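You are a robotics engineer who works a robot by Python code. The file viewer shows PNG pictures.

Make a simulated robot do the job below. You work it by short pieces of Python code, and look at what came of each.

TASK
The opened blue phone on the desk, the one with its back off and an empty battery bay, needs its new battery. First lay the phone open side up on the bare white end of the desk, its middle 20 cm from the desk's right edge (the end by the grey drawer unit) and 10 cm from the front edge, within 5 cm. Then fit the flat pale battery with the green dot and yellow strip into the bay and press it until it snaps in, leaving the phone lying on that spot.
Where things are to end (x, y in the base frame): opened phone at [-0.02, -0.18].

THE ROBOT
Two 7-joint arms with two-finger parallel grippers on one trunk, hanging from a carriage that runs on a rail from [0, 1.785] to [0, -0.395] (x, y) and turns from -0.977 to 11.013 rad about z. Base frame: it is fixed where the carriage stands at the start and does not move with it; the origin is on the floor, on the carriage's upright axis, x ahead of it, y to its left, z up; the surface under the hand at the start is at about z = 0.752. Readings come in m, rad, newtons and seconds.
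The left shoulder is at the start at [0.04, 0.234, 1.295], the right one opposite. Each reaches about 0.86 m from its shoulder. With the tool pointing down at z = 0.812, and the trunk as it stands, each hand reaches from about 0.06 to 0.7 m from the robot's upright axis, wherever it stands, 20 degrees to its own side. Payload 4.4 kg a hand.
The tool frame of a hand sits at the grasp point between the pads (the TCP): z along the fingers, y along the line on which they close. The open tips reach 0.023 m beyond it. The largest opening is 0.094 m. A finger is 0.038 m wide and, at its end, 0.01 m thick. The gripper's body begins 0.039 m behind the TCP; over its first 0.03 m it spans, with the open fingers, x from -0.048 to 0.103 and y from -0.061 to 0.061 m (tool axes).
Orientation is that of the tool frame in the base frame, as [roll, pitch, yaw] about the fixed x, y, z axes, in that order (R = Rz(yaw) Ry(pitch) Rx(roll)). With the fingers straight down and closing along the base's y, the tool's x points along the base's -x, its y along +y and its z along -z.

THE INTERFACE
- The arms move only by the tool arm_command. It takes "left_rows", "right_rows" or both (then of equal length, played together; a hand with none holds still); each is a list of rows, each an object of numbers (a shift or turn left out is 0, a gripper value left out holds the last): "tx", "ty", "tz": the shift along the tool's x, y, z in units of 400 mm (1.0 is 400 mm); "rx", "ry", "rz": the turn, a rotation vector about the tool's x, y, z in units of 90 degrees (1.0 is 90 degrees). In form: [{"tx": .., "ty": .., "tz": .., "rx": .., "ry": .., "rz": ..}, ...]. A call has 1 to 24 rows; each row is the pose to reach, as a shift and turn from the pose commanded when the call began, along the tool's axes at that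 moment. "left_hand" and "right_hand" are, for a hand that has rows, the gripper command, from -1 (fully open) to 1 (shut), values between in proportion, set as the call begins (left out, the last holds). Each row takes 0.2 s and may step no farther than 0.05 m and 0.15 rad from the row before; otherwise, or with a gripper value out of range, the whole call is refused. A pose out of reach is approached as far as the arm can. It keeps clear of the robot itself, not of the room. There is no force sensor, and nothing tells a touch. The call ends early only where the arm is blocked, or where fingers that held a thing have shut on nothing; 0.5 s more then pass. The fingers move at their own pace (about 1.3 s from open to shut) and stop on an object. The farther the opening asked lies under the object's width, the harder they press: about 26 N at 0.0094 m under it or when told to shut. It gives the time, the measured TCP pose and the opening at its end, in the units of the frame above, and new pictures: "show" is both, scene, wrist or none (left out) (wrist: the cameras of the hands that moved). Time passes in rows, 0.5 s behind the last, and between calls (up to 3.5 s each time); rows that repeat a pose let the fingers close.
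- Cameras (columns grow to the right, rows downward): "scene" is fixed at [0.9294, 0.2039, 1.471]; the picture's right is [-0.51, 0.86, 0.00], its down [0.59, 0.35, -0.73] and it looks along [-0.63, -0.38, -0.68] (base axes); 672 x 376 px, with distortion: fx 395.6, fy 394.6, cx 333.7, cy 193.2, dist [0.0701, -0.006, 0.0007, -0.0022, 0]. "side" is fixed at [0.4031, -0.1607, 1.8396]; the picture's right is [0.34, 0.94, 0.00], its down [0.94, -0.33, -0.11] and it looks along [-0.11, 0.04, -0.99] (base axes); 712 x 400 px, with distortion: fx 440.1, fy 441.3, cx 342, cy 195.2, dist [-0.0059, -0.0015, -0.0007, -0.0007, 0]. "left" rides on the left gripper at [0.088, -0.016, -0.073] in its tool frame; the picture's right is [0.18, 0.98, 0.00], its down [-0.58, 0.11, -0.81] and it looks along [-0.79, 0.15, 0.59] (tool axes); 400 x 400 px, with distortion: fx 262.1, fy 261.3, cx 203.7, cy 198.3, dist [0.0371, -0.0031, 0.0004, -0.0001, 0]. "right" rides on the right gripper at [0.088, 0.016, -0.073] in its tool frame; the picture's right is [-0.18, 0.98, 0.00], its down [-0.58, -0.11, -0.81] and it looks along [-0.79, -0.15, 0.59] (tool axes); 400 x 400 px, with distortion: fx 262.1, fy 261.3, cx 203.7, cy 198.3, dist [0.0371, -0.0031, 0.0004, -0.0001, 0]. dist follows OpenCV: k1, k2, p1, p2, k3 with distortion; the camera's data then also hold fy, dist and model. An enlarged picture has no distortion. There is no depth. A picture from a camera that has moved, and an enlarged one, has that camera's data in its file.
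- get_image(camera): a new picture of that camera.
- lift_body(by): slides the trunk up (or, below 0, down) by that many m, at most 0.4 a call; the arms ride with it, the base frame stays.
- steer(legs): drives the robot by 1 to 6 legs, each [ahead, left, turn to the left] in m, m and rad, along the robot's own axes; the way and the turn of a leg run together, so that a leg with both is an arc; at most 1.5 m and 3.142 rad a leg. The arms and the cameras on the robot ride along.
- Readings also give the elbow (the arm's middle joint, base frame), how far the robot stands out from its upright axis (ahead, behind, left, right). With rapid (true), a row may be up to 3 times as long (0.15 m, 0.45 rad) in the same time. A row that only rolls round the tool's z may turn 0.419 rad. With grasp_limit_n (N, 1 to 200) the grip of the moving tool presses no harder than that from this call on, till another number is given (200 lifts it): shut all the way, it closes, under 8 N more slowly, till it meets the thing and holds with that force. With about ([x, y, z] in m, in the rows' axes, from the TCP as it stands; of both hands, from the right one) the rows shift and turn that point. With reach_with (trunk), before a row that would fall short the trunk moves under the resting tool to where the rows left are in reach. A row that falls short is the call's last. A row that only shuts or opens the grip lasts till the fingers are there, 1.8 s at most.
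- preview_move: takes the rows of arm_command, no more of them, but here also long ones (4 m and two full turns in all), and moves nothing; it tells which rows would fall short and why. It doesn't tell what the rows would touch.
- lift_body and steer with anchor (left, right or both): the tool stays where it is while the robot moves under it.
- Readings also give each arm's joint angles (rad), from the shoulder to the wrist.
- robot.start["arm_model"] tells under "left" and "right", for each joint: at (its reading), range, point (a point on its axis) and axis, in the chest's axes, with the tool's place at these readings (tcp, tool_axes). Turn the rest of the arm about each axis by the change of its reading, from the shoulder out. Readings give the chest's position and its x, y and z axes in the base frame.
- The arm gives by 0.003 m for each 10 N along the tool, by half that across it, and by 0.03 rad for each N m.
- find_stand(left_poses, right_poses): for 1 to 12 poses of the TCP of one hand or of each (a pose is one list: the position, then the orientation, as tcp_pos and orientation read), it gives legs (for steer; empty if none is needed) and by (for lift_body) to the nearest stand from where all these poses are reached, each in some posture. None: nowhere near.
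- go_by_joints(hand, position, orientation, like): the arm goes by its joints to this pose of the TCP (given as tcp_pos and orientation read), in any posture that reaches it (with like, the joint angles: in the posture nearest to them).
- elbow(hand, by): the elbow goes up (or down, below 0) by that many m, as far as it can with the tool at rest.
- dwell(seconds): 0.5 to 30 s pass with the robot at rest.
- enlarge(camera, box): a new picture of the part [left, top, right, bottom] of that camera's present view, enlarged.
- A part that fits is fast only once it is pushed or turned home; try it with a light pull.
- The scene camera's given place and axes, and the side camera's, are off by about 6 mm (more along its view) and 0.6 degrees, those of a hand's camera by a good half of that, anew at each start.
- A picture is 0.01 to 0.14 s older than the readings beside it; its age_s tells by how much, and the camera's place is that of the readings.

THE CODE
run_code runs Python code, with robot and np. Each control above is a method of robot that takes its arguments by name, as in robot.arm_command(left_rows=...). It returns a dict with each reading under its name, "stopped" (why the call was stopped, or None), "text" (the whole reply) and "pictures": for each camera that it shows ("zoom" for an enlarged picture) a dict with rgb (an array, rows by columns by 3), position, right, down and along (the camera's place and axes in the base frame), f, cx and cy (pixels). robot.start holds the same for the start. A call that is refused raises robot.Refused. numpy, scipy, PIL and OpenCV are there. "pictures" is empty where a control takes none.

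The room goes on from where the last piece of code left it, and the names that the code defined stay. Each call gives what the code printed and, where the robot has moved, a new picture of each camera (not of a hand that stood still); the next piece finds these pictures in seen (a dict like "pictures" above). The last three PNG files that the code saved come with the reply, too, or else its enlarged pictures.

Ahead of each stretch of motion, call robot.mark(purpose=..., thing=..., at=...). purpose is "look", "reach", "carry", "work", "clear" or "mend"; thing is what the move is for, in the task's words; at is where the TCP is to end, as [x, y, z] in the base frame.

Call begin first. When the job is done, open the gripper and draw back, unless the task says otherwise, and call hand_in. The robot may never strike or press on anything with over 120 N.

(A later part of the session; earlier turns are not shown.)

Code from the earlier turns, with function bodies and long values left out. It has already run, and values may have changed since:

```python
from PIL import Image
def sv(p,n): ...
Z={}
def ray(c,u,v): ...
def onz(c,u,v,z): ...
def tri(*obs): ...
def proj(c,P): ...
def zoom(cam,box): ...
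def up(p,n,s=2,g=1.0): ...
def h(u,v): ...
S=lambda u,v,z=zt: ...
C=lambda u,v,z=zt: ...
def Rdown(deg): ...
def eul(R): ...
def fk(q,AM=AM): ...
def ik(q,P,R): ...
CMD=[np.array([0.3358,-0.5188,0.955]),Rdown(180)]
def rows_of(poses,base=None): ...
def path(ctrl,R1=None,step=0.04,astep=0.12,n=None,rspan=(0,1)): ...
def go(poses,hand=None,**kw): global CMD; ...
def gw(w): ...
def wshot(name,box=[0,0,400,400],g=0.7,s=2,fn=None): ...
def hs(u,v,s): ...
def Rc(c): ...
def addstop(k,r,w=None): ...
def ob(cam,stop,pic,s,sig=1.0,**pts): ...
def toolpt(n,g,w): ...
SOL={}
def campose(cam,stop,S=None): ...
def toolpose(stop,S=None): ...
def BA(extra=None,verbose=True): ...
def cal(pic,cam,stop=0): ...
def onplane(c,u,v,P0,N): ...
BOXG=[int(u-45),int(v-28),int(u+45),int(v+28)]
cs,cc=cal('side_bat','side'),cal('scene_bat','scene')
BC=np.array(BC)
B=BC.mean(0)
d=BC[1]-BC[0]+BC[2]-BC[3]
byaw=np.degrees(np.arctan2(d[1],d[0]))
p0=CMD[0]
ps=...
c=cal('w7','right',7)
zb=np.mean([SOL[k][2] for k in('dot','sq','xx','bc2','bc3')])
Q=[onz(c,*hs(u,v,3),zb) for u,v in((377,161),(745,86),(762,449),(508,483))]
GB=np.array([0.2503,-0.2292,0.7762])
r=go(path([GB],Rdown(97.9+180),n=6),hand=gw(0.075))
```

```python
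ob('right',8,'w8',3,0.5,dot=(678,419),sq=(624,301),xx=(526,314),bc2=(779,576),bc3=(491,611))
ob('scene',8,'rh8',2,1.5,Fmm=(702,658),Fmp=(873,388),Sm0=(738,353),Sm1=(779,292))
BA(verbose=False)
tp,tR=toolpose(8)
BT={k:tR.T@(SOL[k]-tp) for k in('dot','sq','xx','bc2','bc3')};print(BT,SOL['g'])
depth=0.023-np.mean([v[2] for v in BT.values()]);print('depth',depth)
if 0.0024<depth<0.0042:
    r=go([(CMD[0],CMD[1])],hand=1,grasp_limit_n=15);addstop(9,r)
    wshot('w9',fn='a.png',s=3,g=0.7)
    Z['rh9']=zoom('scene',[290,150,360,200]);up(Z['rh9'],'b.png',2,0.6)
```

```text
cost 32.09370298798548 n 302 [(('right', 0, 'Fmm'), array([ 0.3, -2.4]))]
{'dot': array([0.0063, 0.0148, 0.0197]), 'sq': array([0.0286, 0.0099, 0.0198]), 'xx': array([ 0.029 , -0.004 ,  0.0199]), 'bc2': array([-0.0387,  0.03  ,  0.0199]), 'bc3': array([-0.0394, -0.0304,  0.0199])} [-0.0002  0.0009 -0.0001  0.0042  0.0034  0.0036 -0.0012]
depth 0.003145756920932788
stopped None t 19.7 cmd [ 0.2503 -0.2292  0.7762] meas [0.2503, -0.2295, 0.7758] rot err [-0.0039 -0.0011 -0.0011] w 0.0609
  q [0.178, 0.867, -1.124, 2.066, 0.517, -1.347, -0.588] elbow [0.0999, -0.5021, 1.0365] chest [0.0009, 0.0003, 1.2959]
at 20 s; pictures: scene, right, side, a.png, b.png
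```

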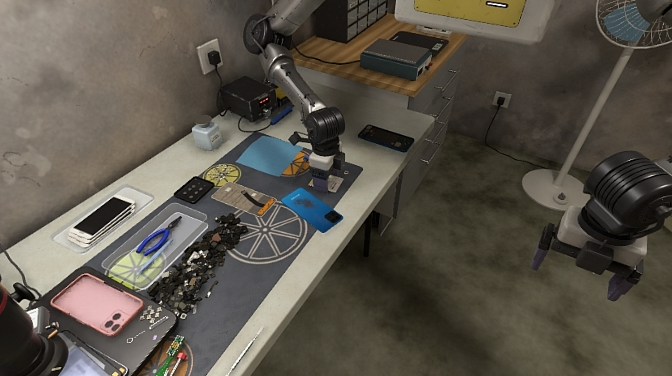

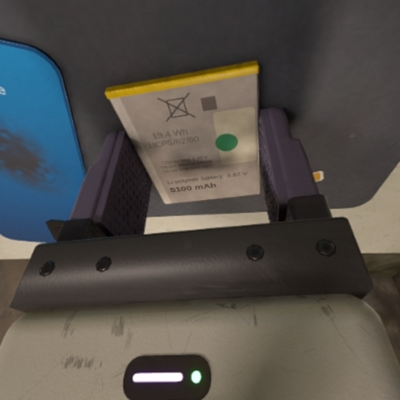

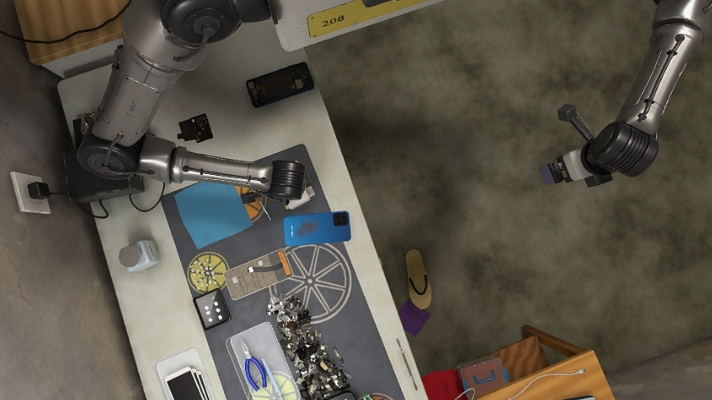

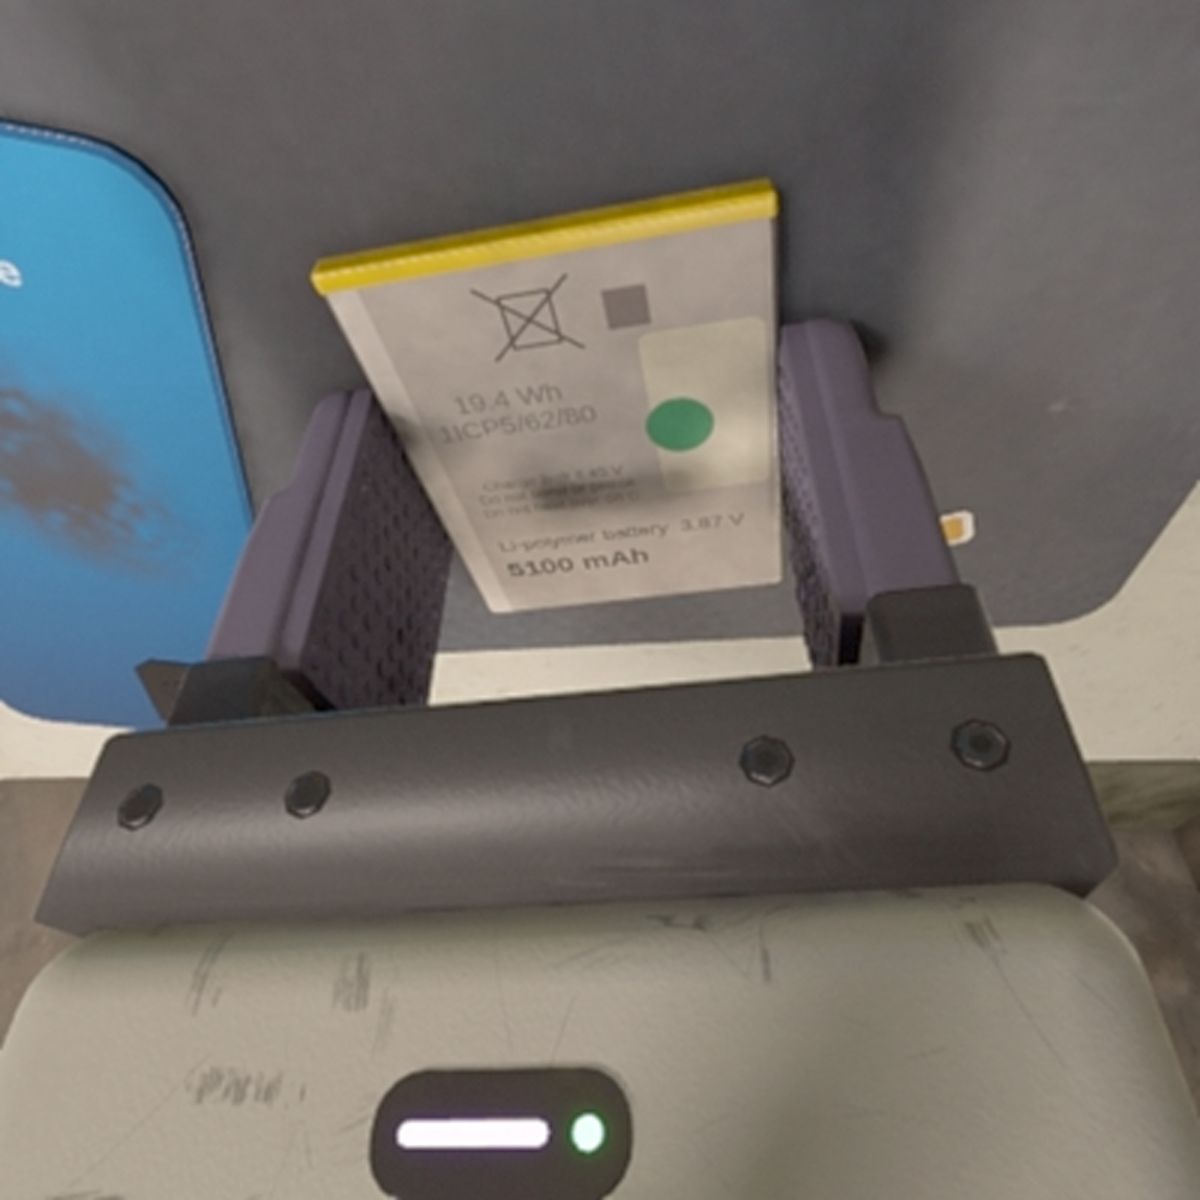

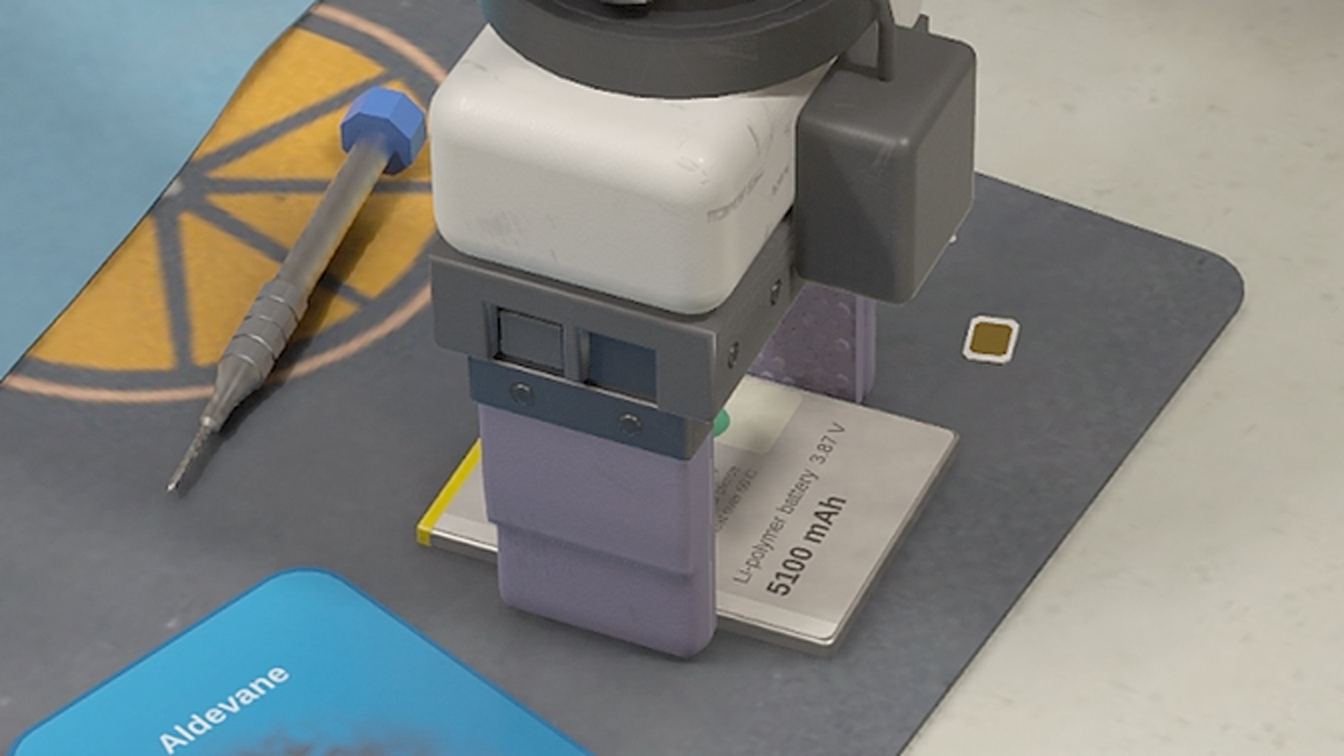

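```python
TB=np.array([-0.0202,-0.194,0.7805]);p0=CMD[0]
robot.mark(purpose='carry',thing='flat pale battery',at=TB.tolist())
ps=path([[p0[0],p0[1],0.822],[0.115,-0.21,0.835],[TB[0],TB[1],0.828],[TB[0],TB[1],0.795]],Rdown(270.1),n=14,rspan=(0.15,0.85))
r=go(ps);addstop(10,r)
wshot('w10',fn='a.png',s=3,g=0.55)
Z['ph10']=zoom('scene',BOXG);up(Z['ph10'],'b.png',2,0.5)
Z['sp10']=zoom('side',[240,60,324,108]);up(Z['sp10'],'c.png',2,0.5)
```

```text
stopped None t 22.8 cmd [-0.0202 -0.194   0.795 ] meas [-0.0206, -0.1944, 0.7944] rot err [-0.004  -0.0016  0.0051] w 0.0609
  q [-0.333, 0.894, -1.393, 2.299, -0.199, -1.382, -0.079] elbow [-0.0409, -0.5066, 1.0499] chest [0.0009, 0.0003, 1.2963]
at 23 s; pictures: scene, right, side, a.png, b.png, c.png
```

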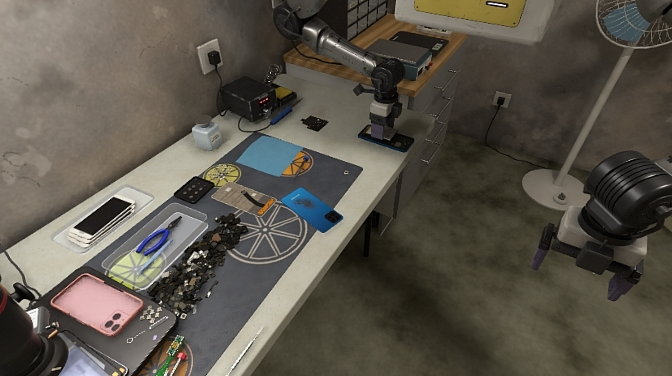

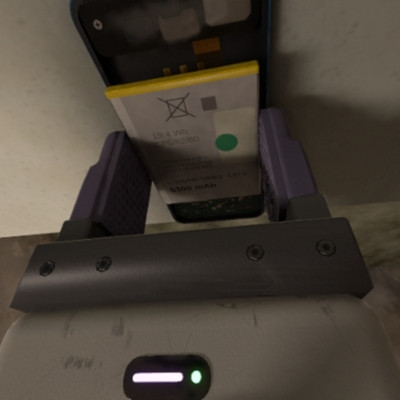

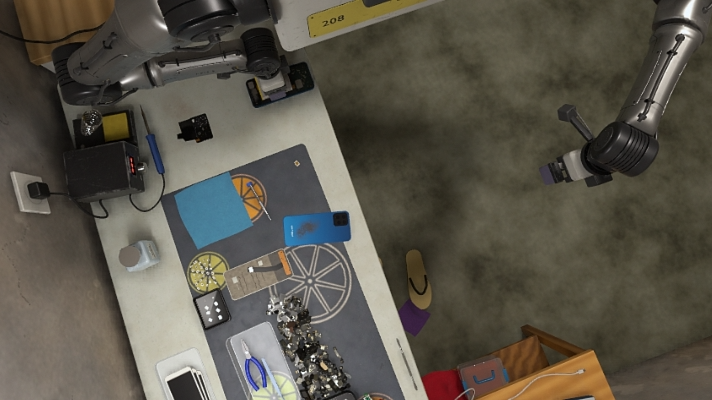

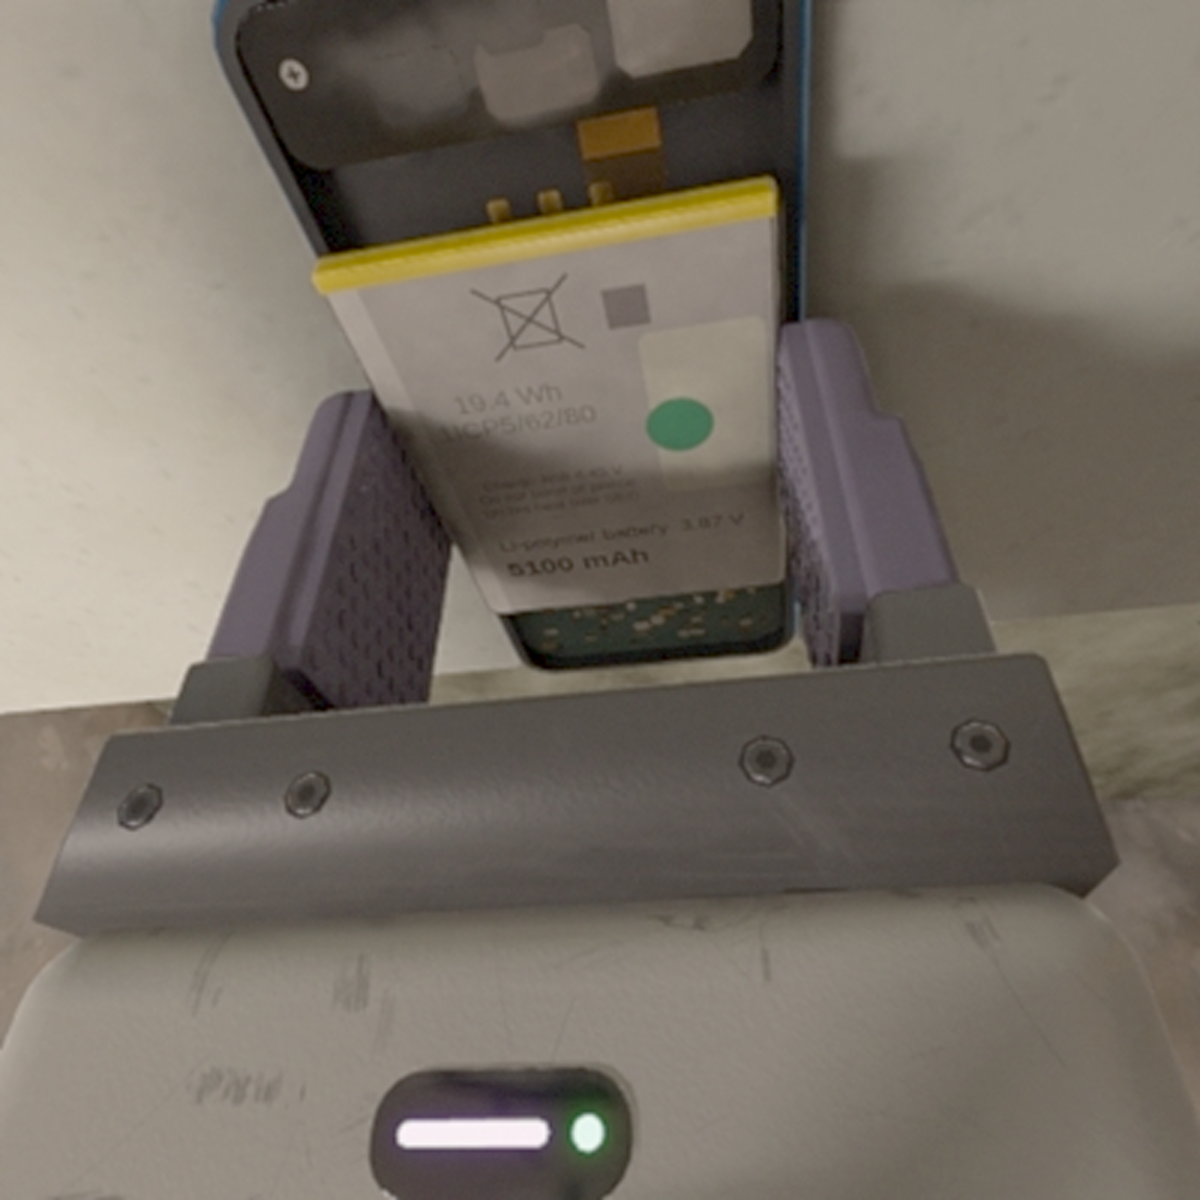

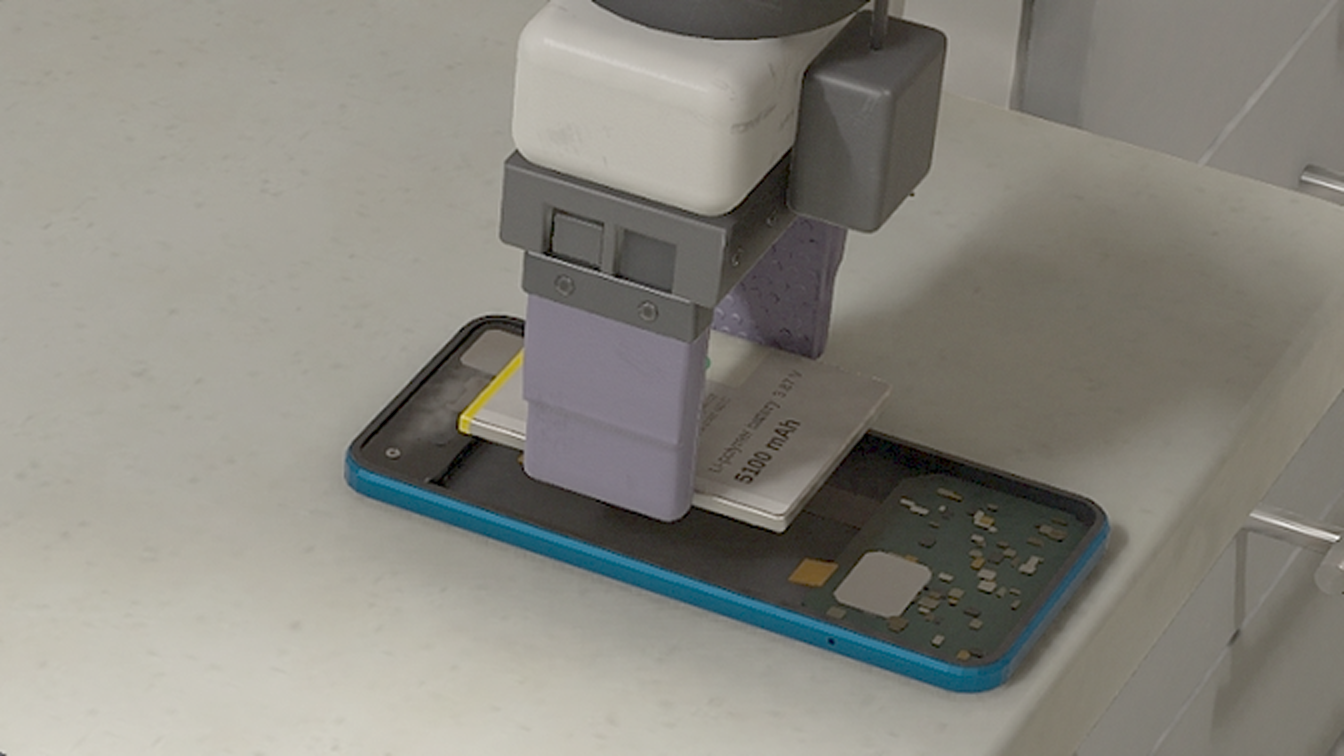

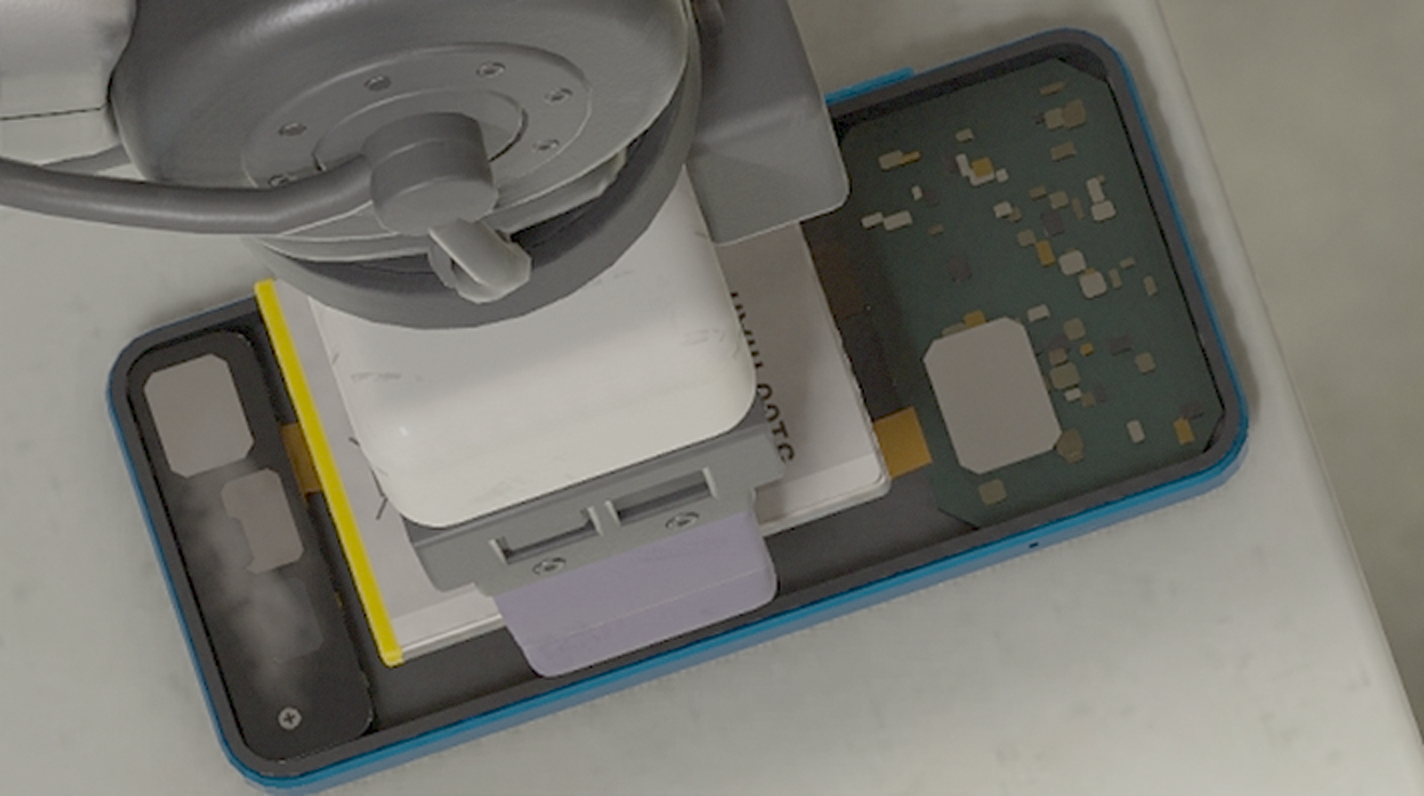

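```python
ob('right',10,'w10',3,0.5,Nscrew=(293,75),No1=(662,145),No2=(586,160),Mbc2=(780,581),Mbc3=(494,615),My1=(327,296),My2=(774,216))
ob('scene',10,'ph10',2,1.3,Mbc2=(890,384),Mbc3=(786,519),My1=(470,419),Sm0=(736,257),Sm1=(771,220))
ob('side',10,'sp10',2,1.3,Mbc3=(889,481),My1=(401,650),My2=(273,281))
BA(verbose=False)
for k in('Mbc2','Mbc3','My1','My2','Ng2','Ng3','Nscrew','Norg','No1','No2'):print(k,SOL[k])
print('tool',toolpose(10)[0])
cs=cal('sp7','side');cc=cal('ph7','scene');cw=cal('w6','right',6)
print('speaker edge',[onz(cs,*hs(u,v,2),0.7565) for u,v in((268,385),(363,672))])
print('board edge',[onz(cs,*hs(u,v,2),0.7533) for u,v in((843,243),(866,308),(932,496))])
print('org',[onz(cs,*hs(u,v,2),0.7528) for u,v in((865,425),(884,480))])
for z in(0.756,0.757,0.758,0.759):
    print(z,'far rim inner top: side',onz(cs,*hs(560,209,2),z),'scene',onz(cc,*hs(780,403,2),z),'wrist',onz(cw,*hs(809,330,3),z))
print('far wall foot',onz(cs,*hs(566,225,2),0.752),onz(cc,*hs(778,423,2),0.752))
im=Image.fromarray((255*(Z['ph7']['rgb']/255.)**0.4).astype(np.uint8)).crop((350,180,430,230)).resize((1280,800),Image.BICUBIC);im.save('a.png')
im=Image.fromarray((255*(Z['sp7']['rgb']/255.)**0.4).astype(np.uint8)).crop((240,80,320,130)).resize((1280,800),Image.BICUBIC);im.save('b.png')
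```

```text
cost 34.849170118272696 n 344 [(('right', 0, 'Fmm'), array([ 0.3, -2.4]))]
Mbc2 [-0.0512 -0.1551  0.7747]
Mbc3 [ 0.0089 -0.1535  0.7747]
My1 [ 0.0094 -0.2306  0.7746]
My2 [-0.0511 -0.2312  0.7743]
Ng2 [-0.0202 -0.2257  0.7522]
Ng3 [-0.0122 -0.2256  0.7522]
Nscrew [ 0.0078 -0.2512  0.7573]
Norg [-0.0042 -0.1503  0.7532]
No1 [-0.0379 -0.2322  0.7527]
No2 [-0.0267 -0.232   0.7525]
tool [-0.021  -0.1941  0.7944]
speaker edge [array([-0.0434, -0.2382,  0.7565]), array([ 0.0042, -0.2384,  0.7565])]
board edge [array([-0.0371, -0.1482,  0.7533]), array([-0.0262, -0.1481,  0.7533]), array([ 0.0053, -0.148 ,  0.7533])]
org [array([-0.0089, -0.1542,  0.7528]), array([ 0.0003, -0.1542,  0.7528])]
0.756 far rim inner top: side [-0.0554 -0.1874  0.756 ] scene [-0.0577 -0.1837  0.756 ] wrist [-0.0547 -0.2199  0.756 ]
0.757 far rim inner top: side [-0.0549 -0.1874  0.757 ] scene [-0.0564 -0.1832  0.757 ] wrist [-0.0545 -0.2207  0.757 ]
0.758 far rim inner top: side [-0.0545 -0.1874  0.758 ] scene [-0.055  -0.1826  0.758 ] wrist [-0.0543 -0.2214  0.758 ]
0.759 far rim inner top: side [-0.0541 -0.1873  0.759 ] scene [-0.0536 -0.1821  0.759 ] wrist [-0.0542 -0.2222  0.759 ]
far wall foot [-0.0544 -0.1874  0.752 ] [-0.0556 -0.1828  0.752 ]
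at 23 s; pictures: a.png, b.png
```

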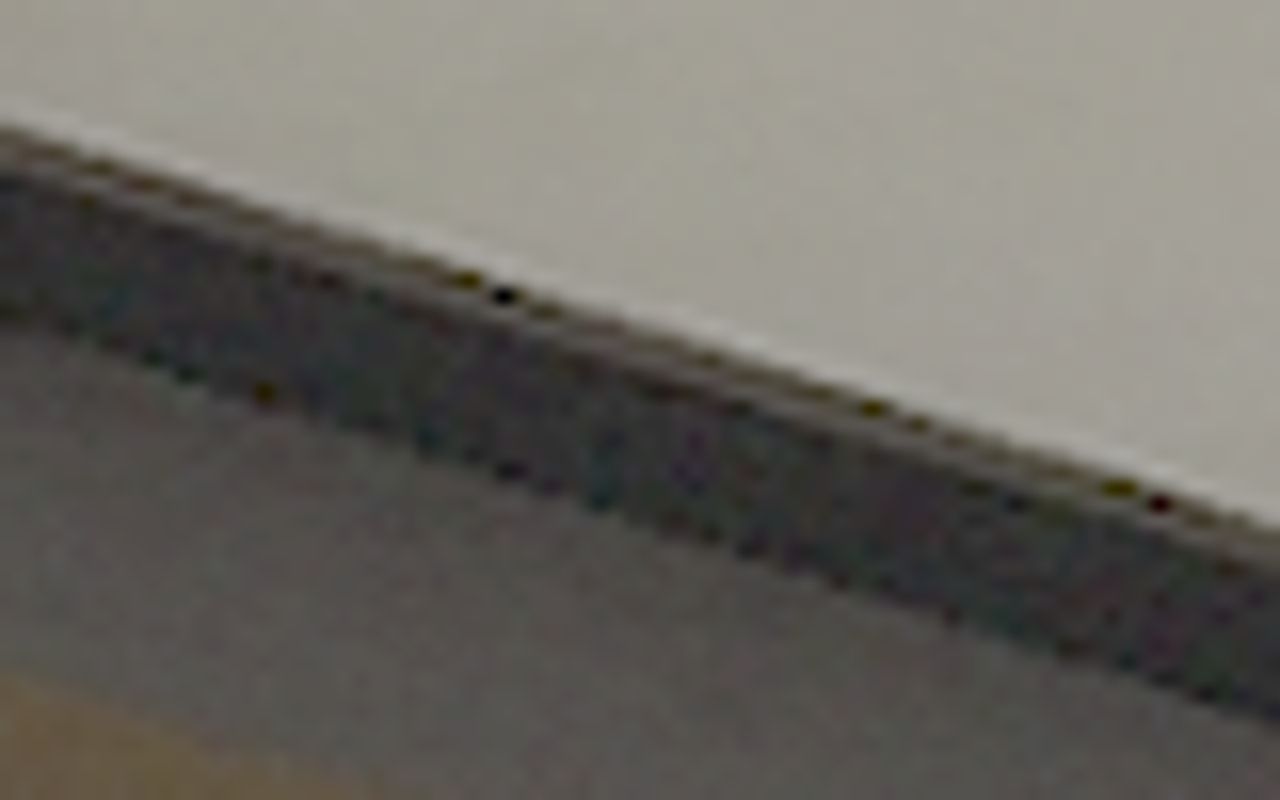

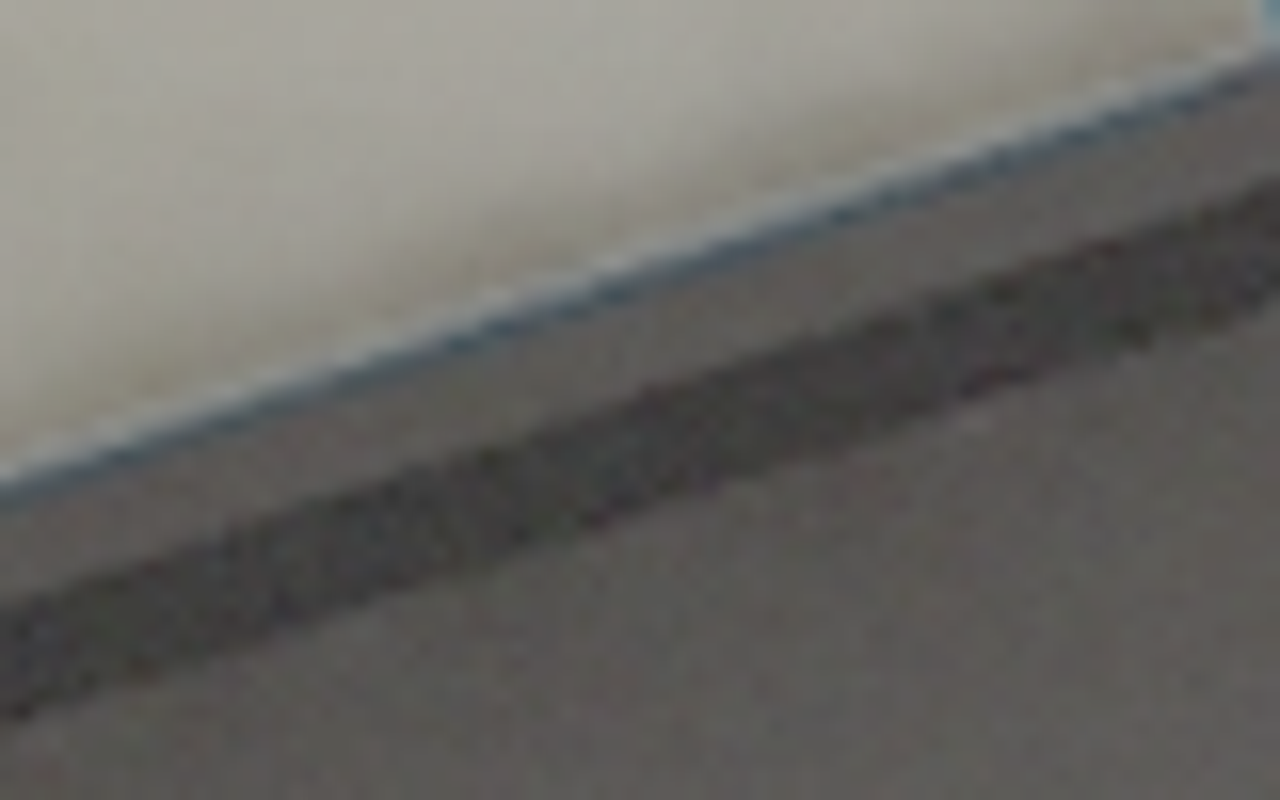

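```python
TB=np.array([-0.0195,-0.1935,0.7817])
robot.mark(purpose='carry',thing='flat pale battery',at=TB.tolist())
r=go(path([TB],Rdown(270.0),n=4));addstop(11,r)
wshot('w11',fn='a.png',s=3,g=0.55)
Z['ph11']=zoom('scene',BOXG);up(Z['ph11'],'b.png',2,0.5)
Z['sp11']=zoom('side',[240,60,324,108]);up(Z['sp11'],'c.png',2,0.5)
```

```text
stopped None t 23.9 cmd [-0.0195 -0.1935  0.7817] meas [-0.0197, -0.1932, 0.7821] rot err [-0.004  -0.0016  0.0068] w 0.0609
  q [-0.325, 0.881, -1.389, 2.255, -0.19, -1.351, -0.08] elbow [-0.0363, -0.5021, 1.0447] chest [0.0009, 0.0003, 1.2962]
at 24 s; pictures: scene, right, side, a.png, b.png, c.png
```

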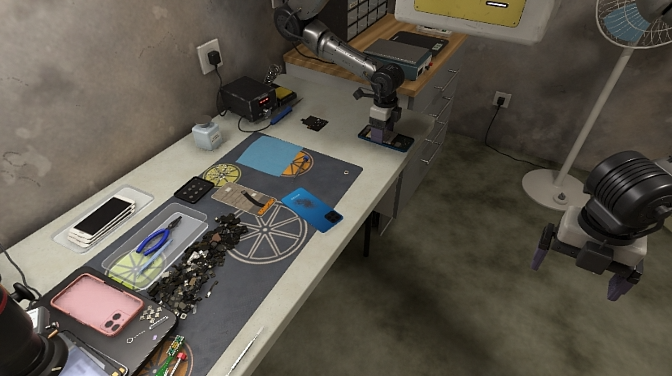

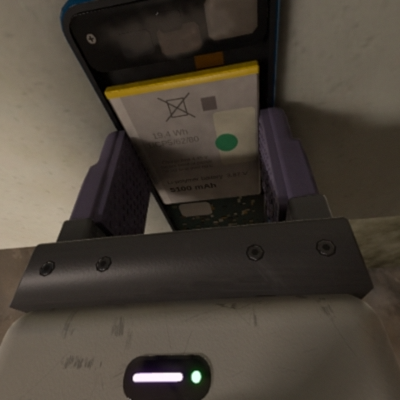

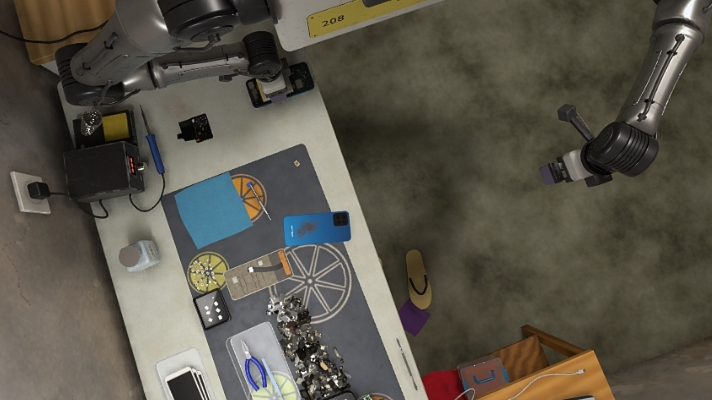

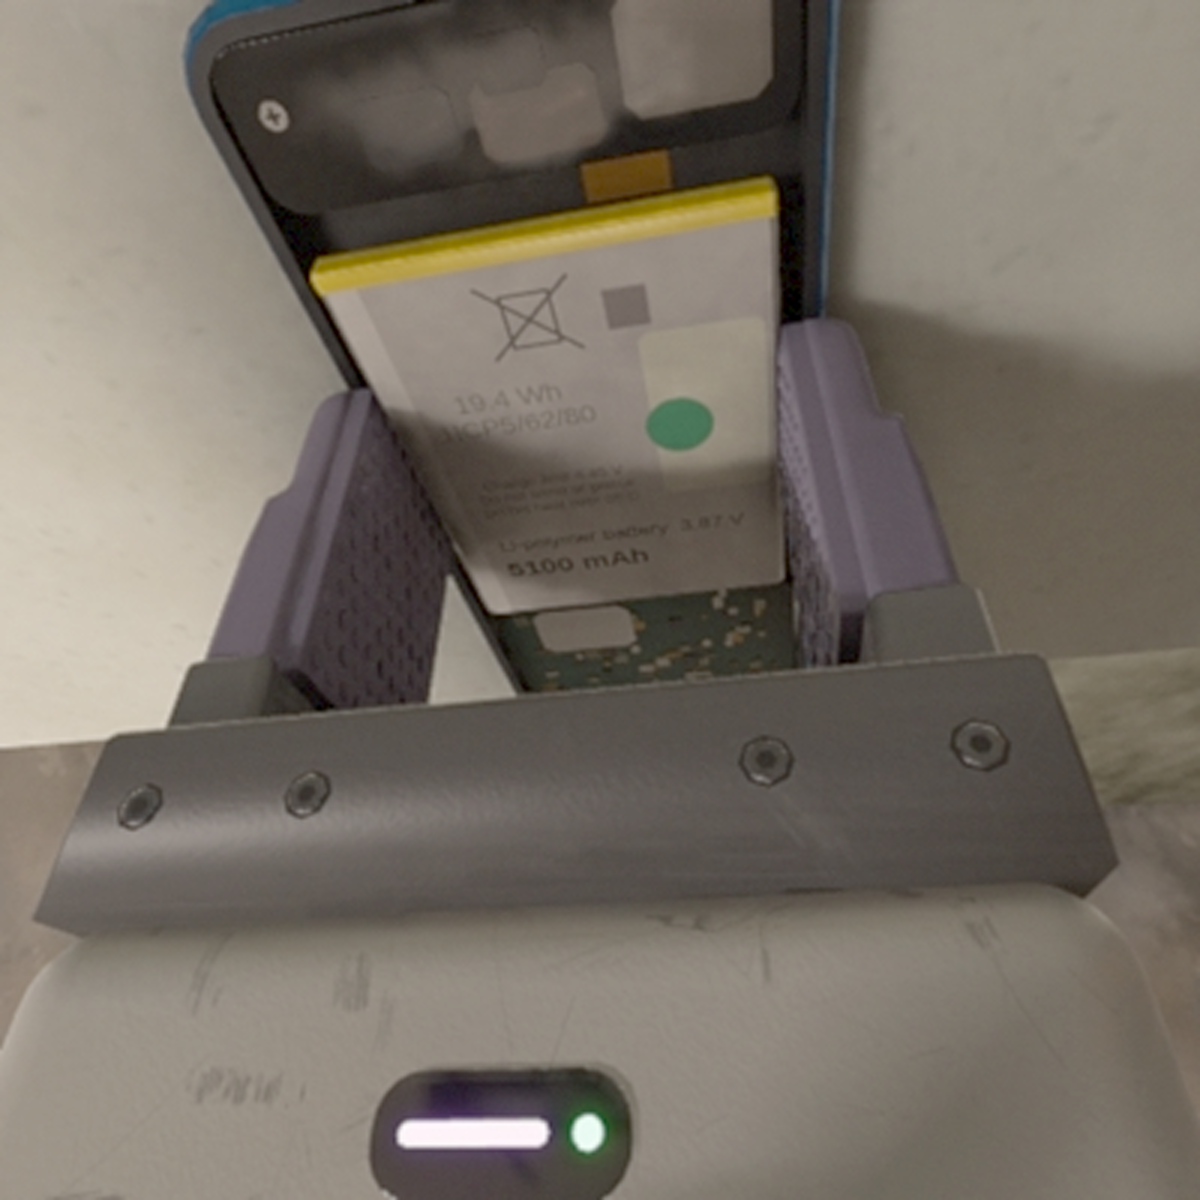

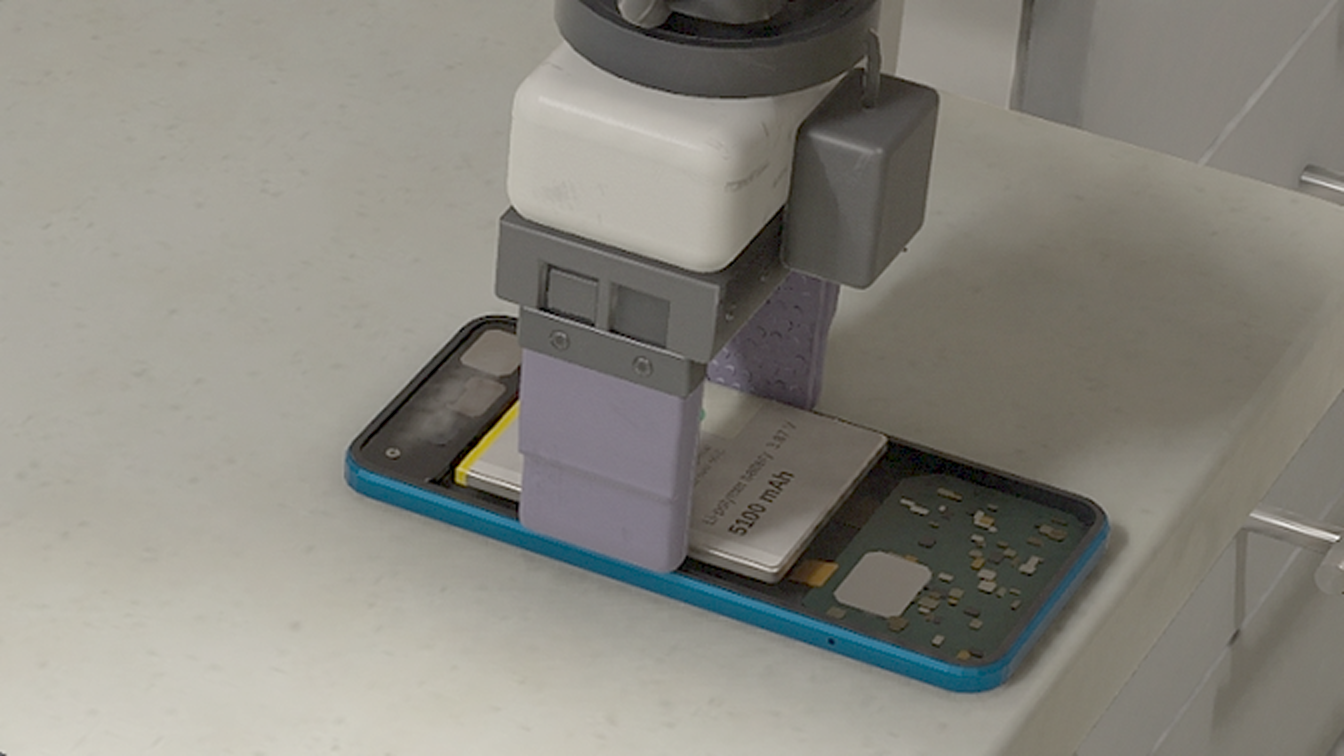

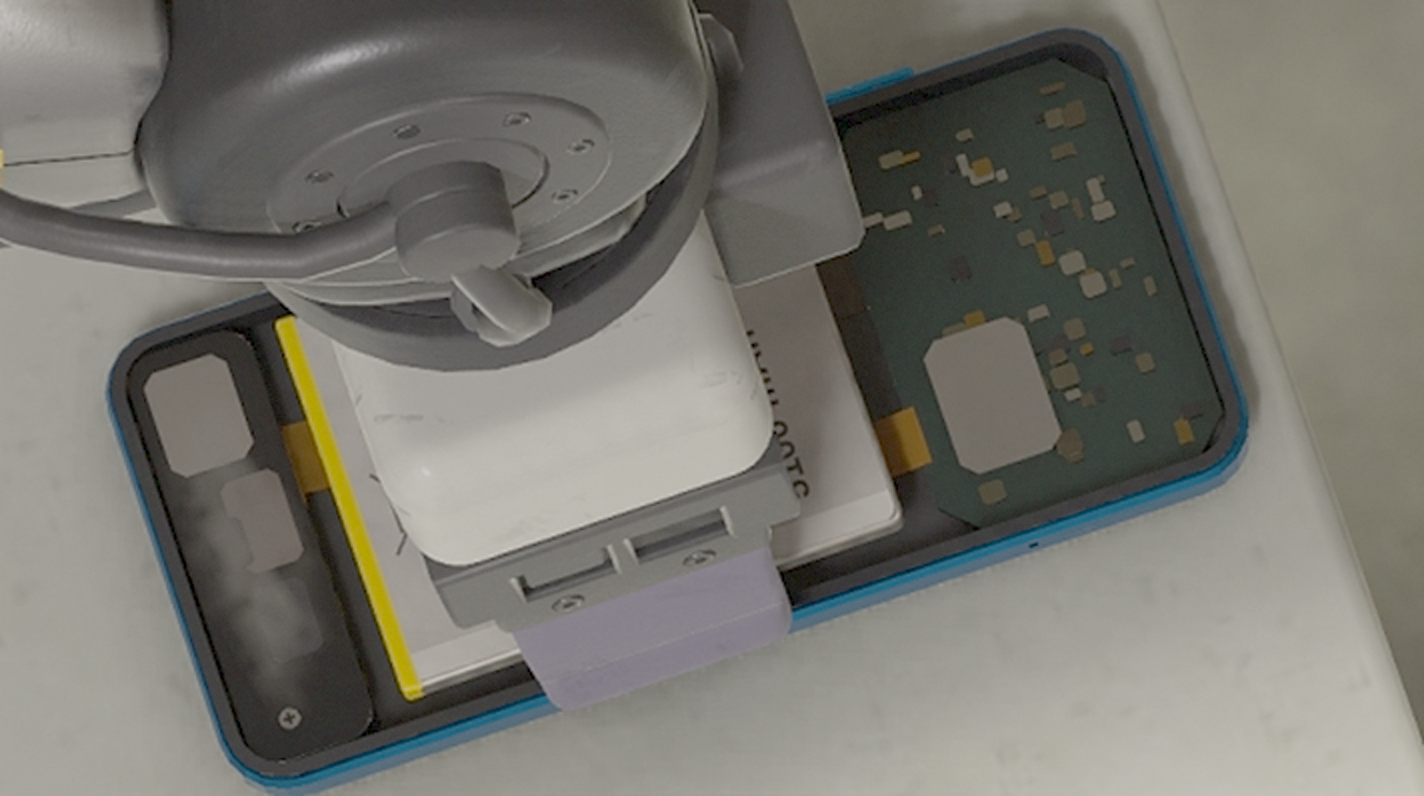

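```python
robot.mark(purpose='carry',thing='flat pale battery',at=TB.tolist())
r=go([(CMD[0],CMD[1])],hand=gw(0.066));addstop(12,r)
wshot('w12',fn='a.png',s=3,g=0.55)
Z['ph12']=zoom('scene',BOXG);up(Z['ph12'],'b.png',2,0.5)
Z['sp12']=zoom('side',[240,60,324,108]);up(Z['sp12'],'c.png',2,0.5)
```

```text
stopped None t 24.7 cmd [-0.0195 -0.1935  0.7817] meas [-0.0195, -0.193, 0.7821] rot err [-0.004  -0.0036  0.0068] w 0.066
  q [-0.325, 0.881, -1.389, 2.255, -0.19, -1.353, -0.08] elbow [-0.0363, -0.5021, 1.0447] chest [0.0009, 0.0003, 1.2963]
at 25 s; pictures: scene, right, side, a.png, b.png, c.png
```

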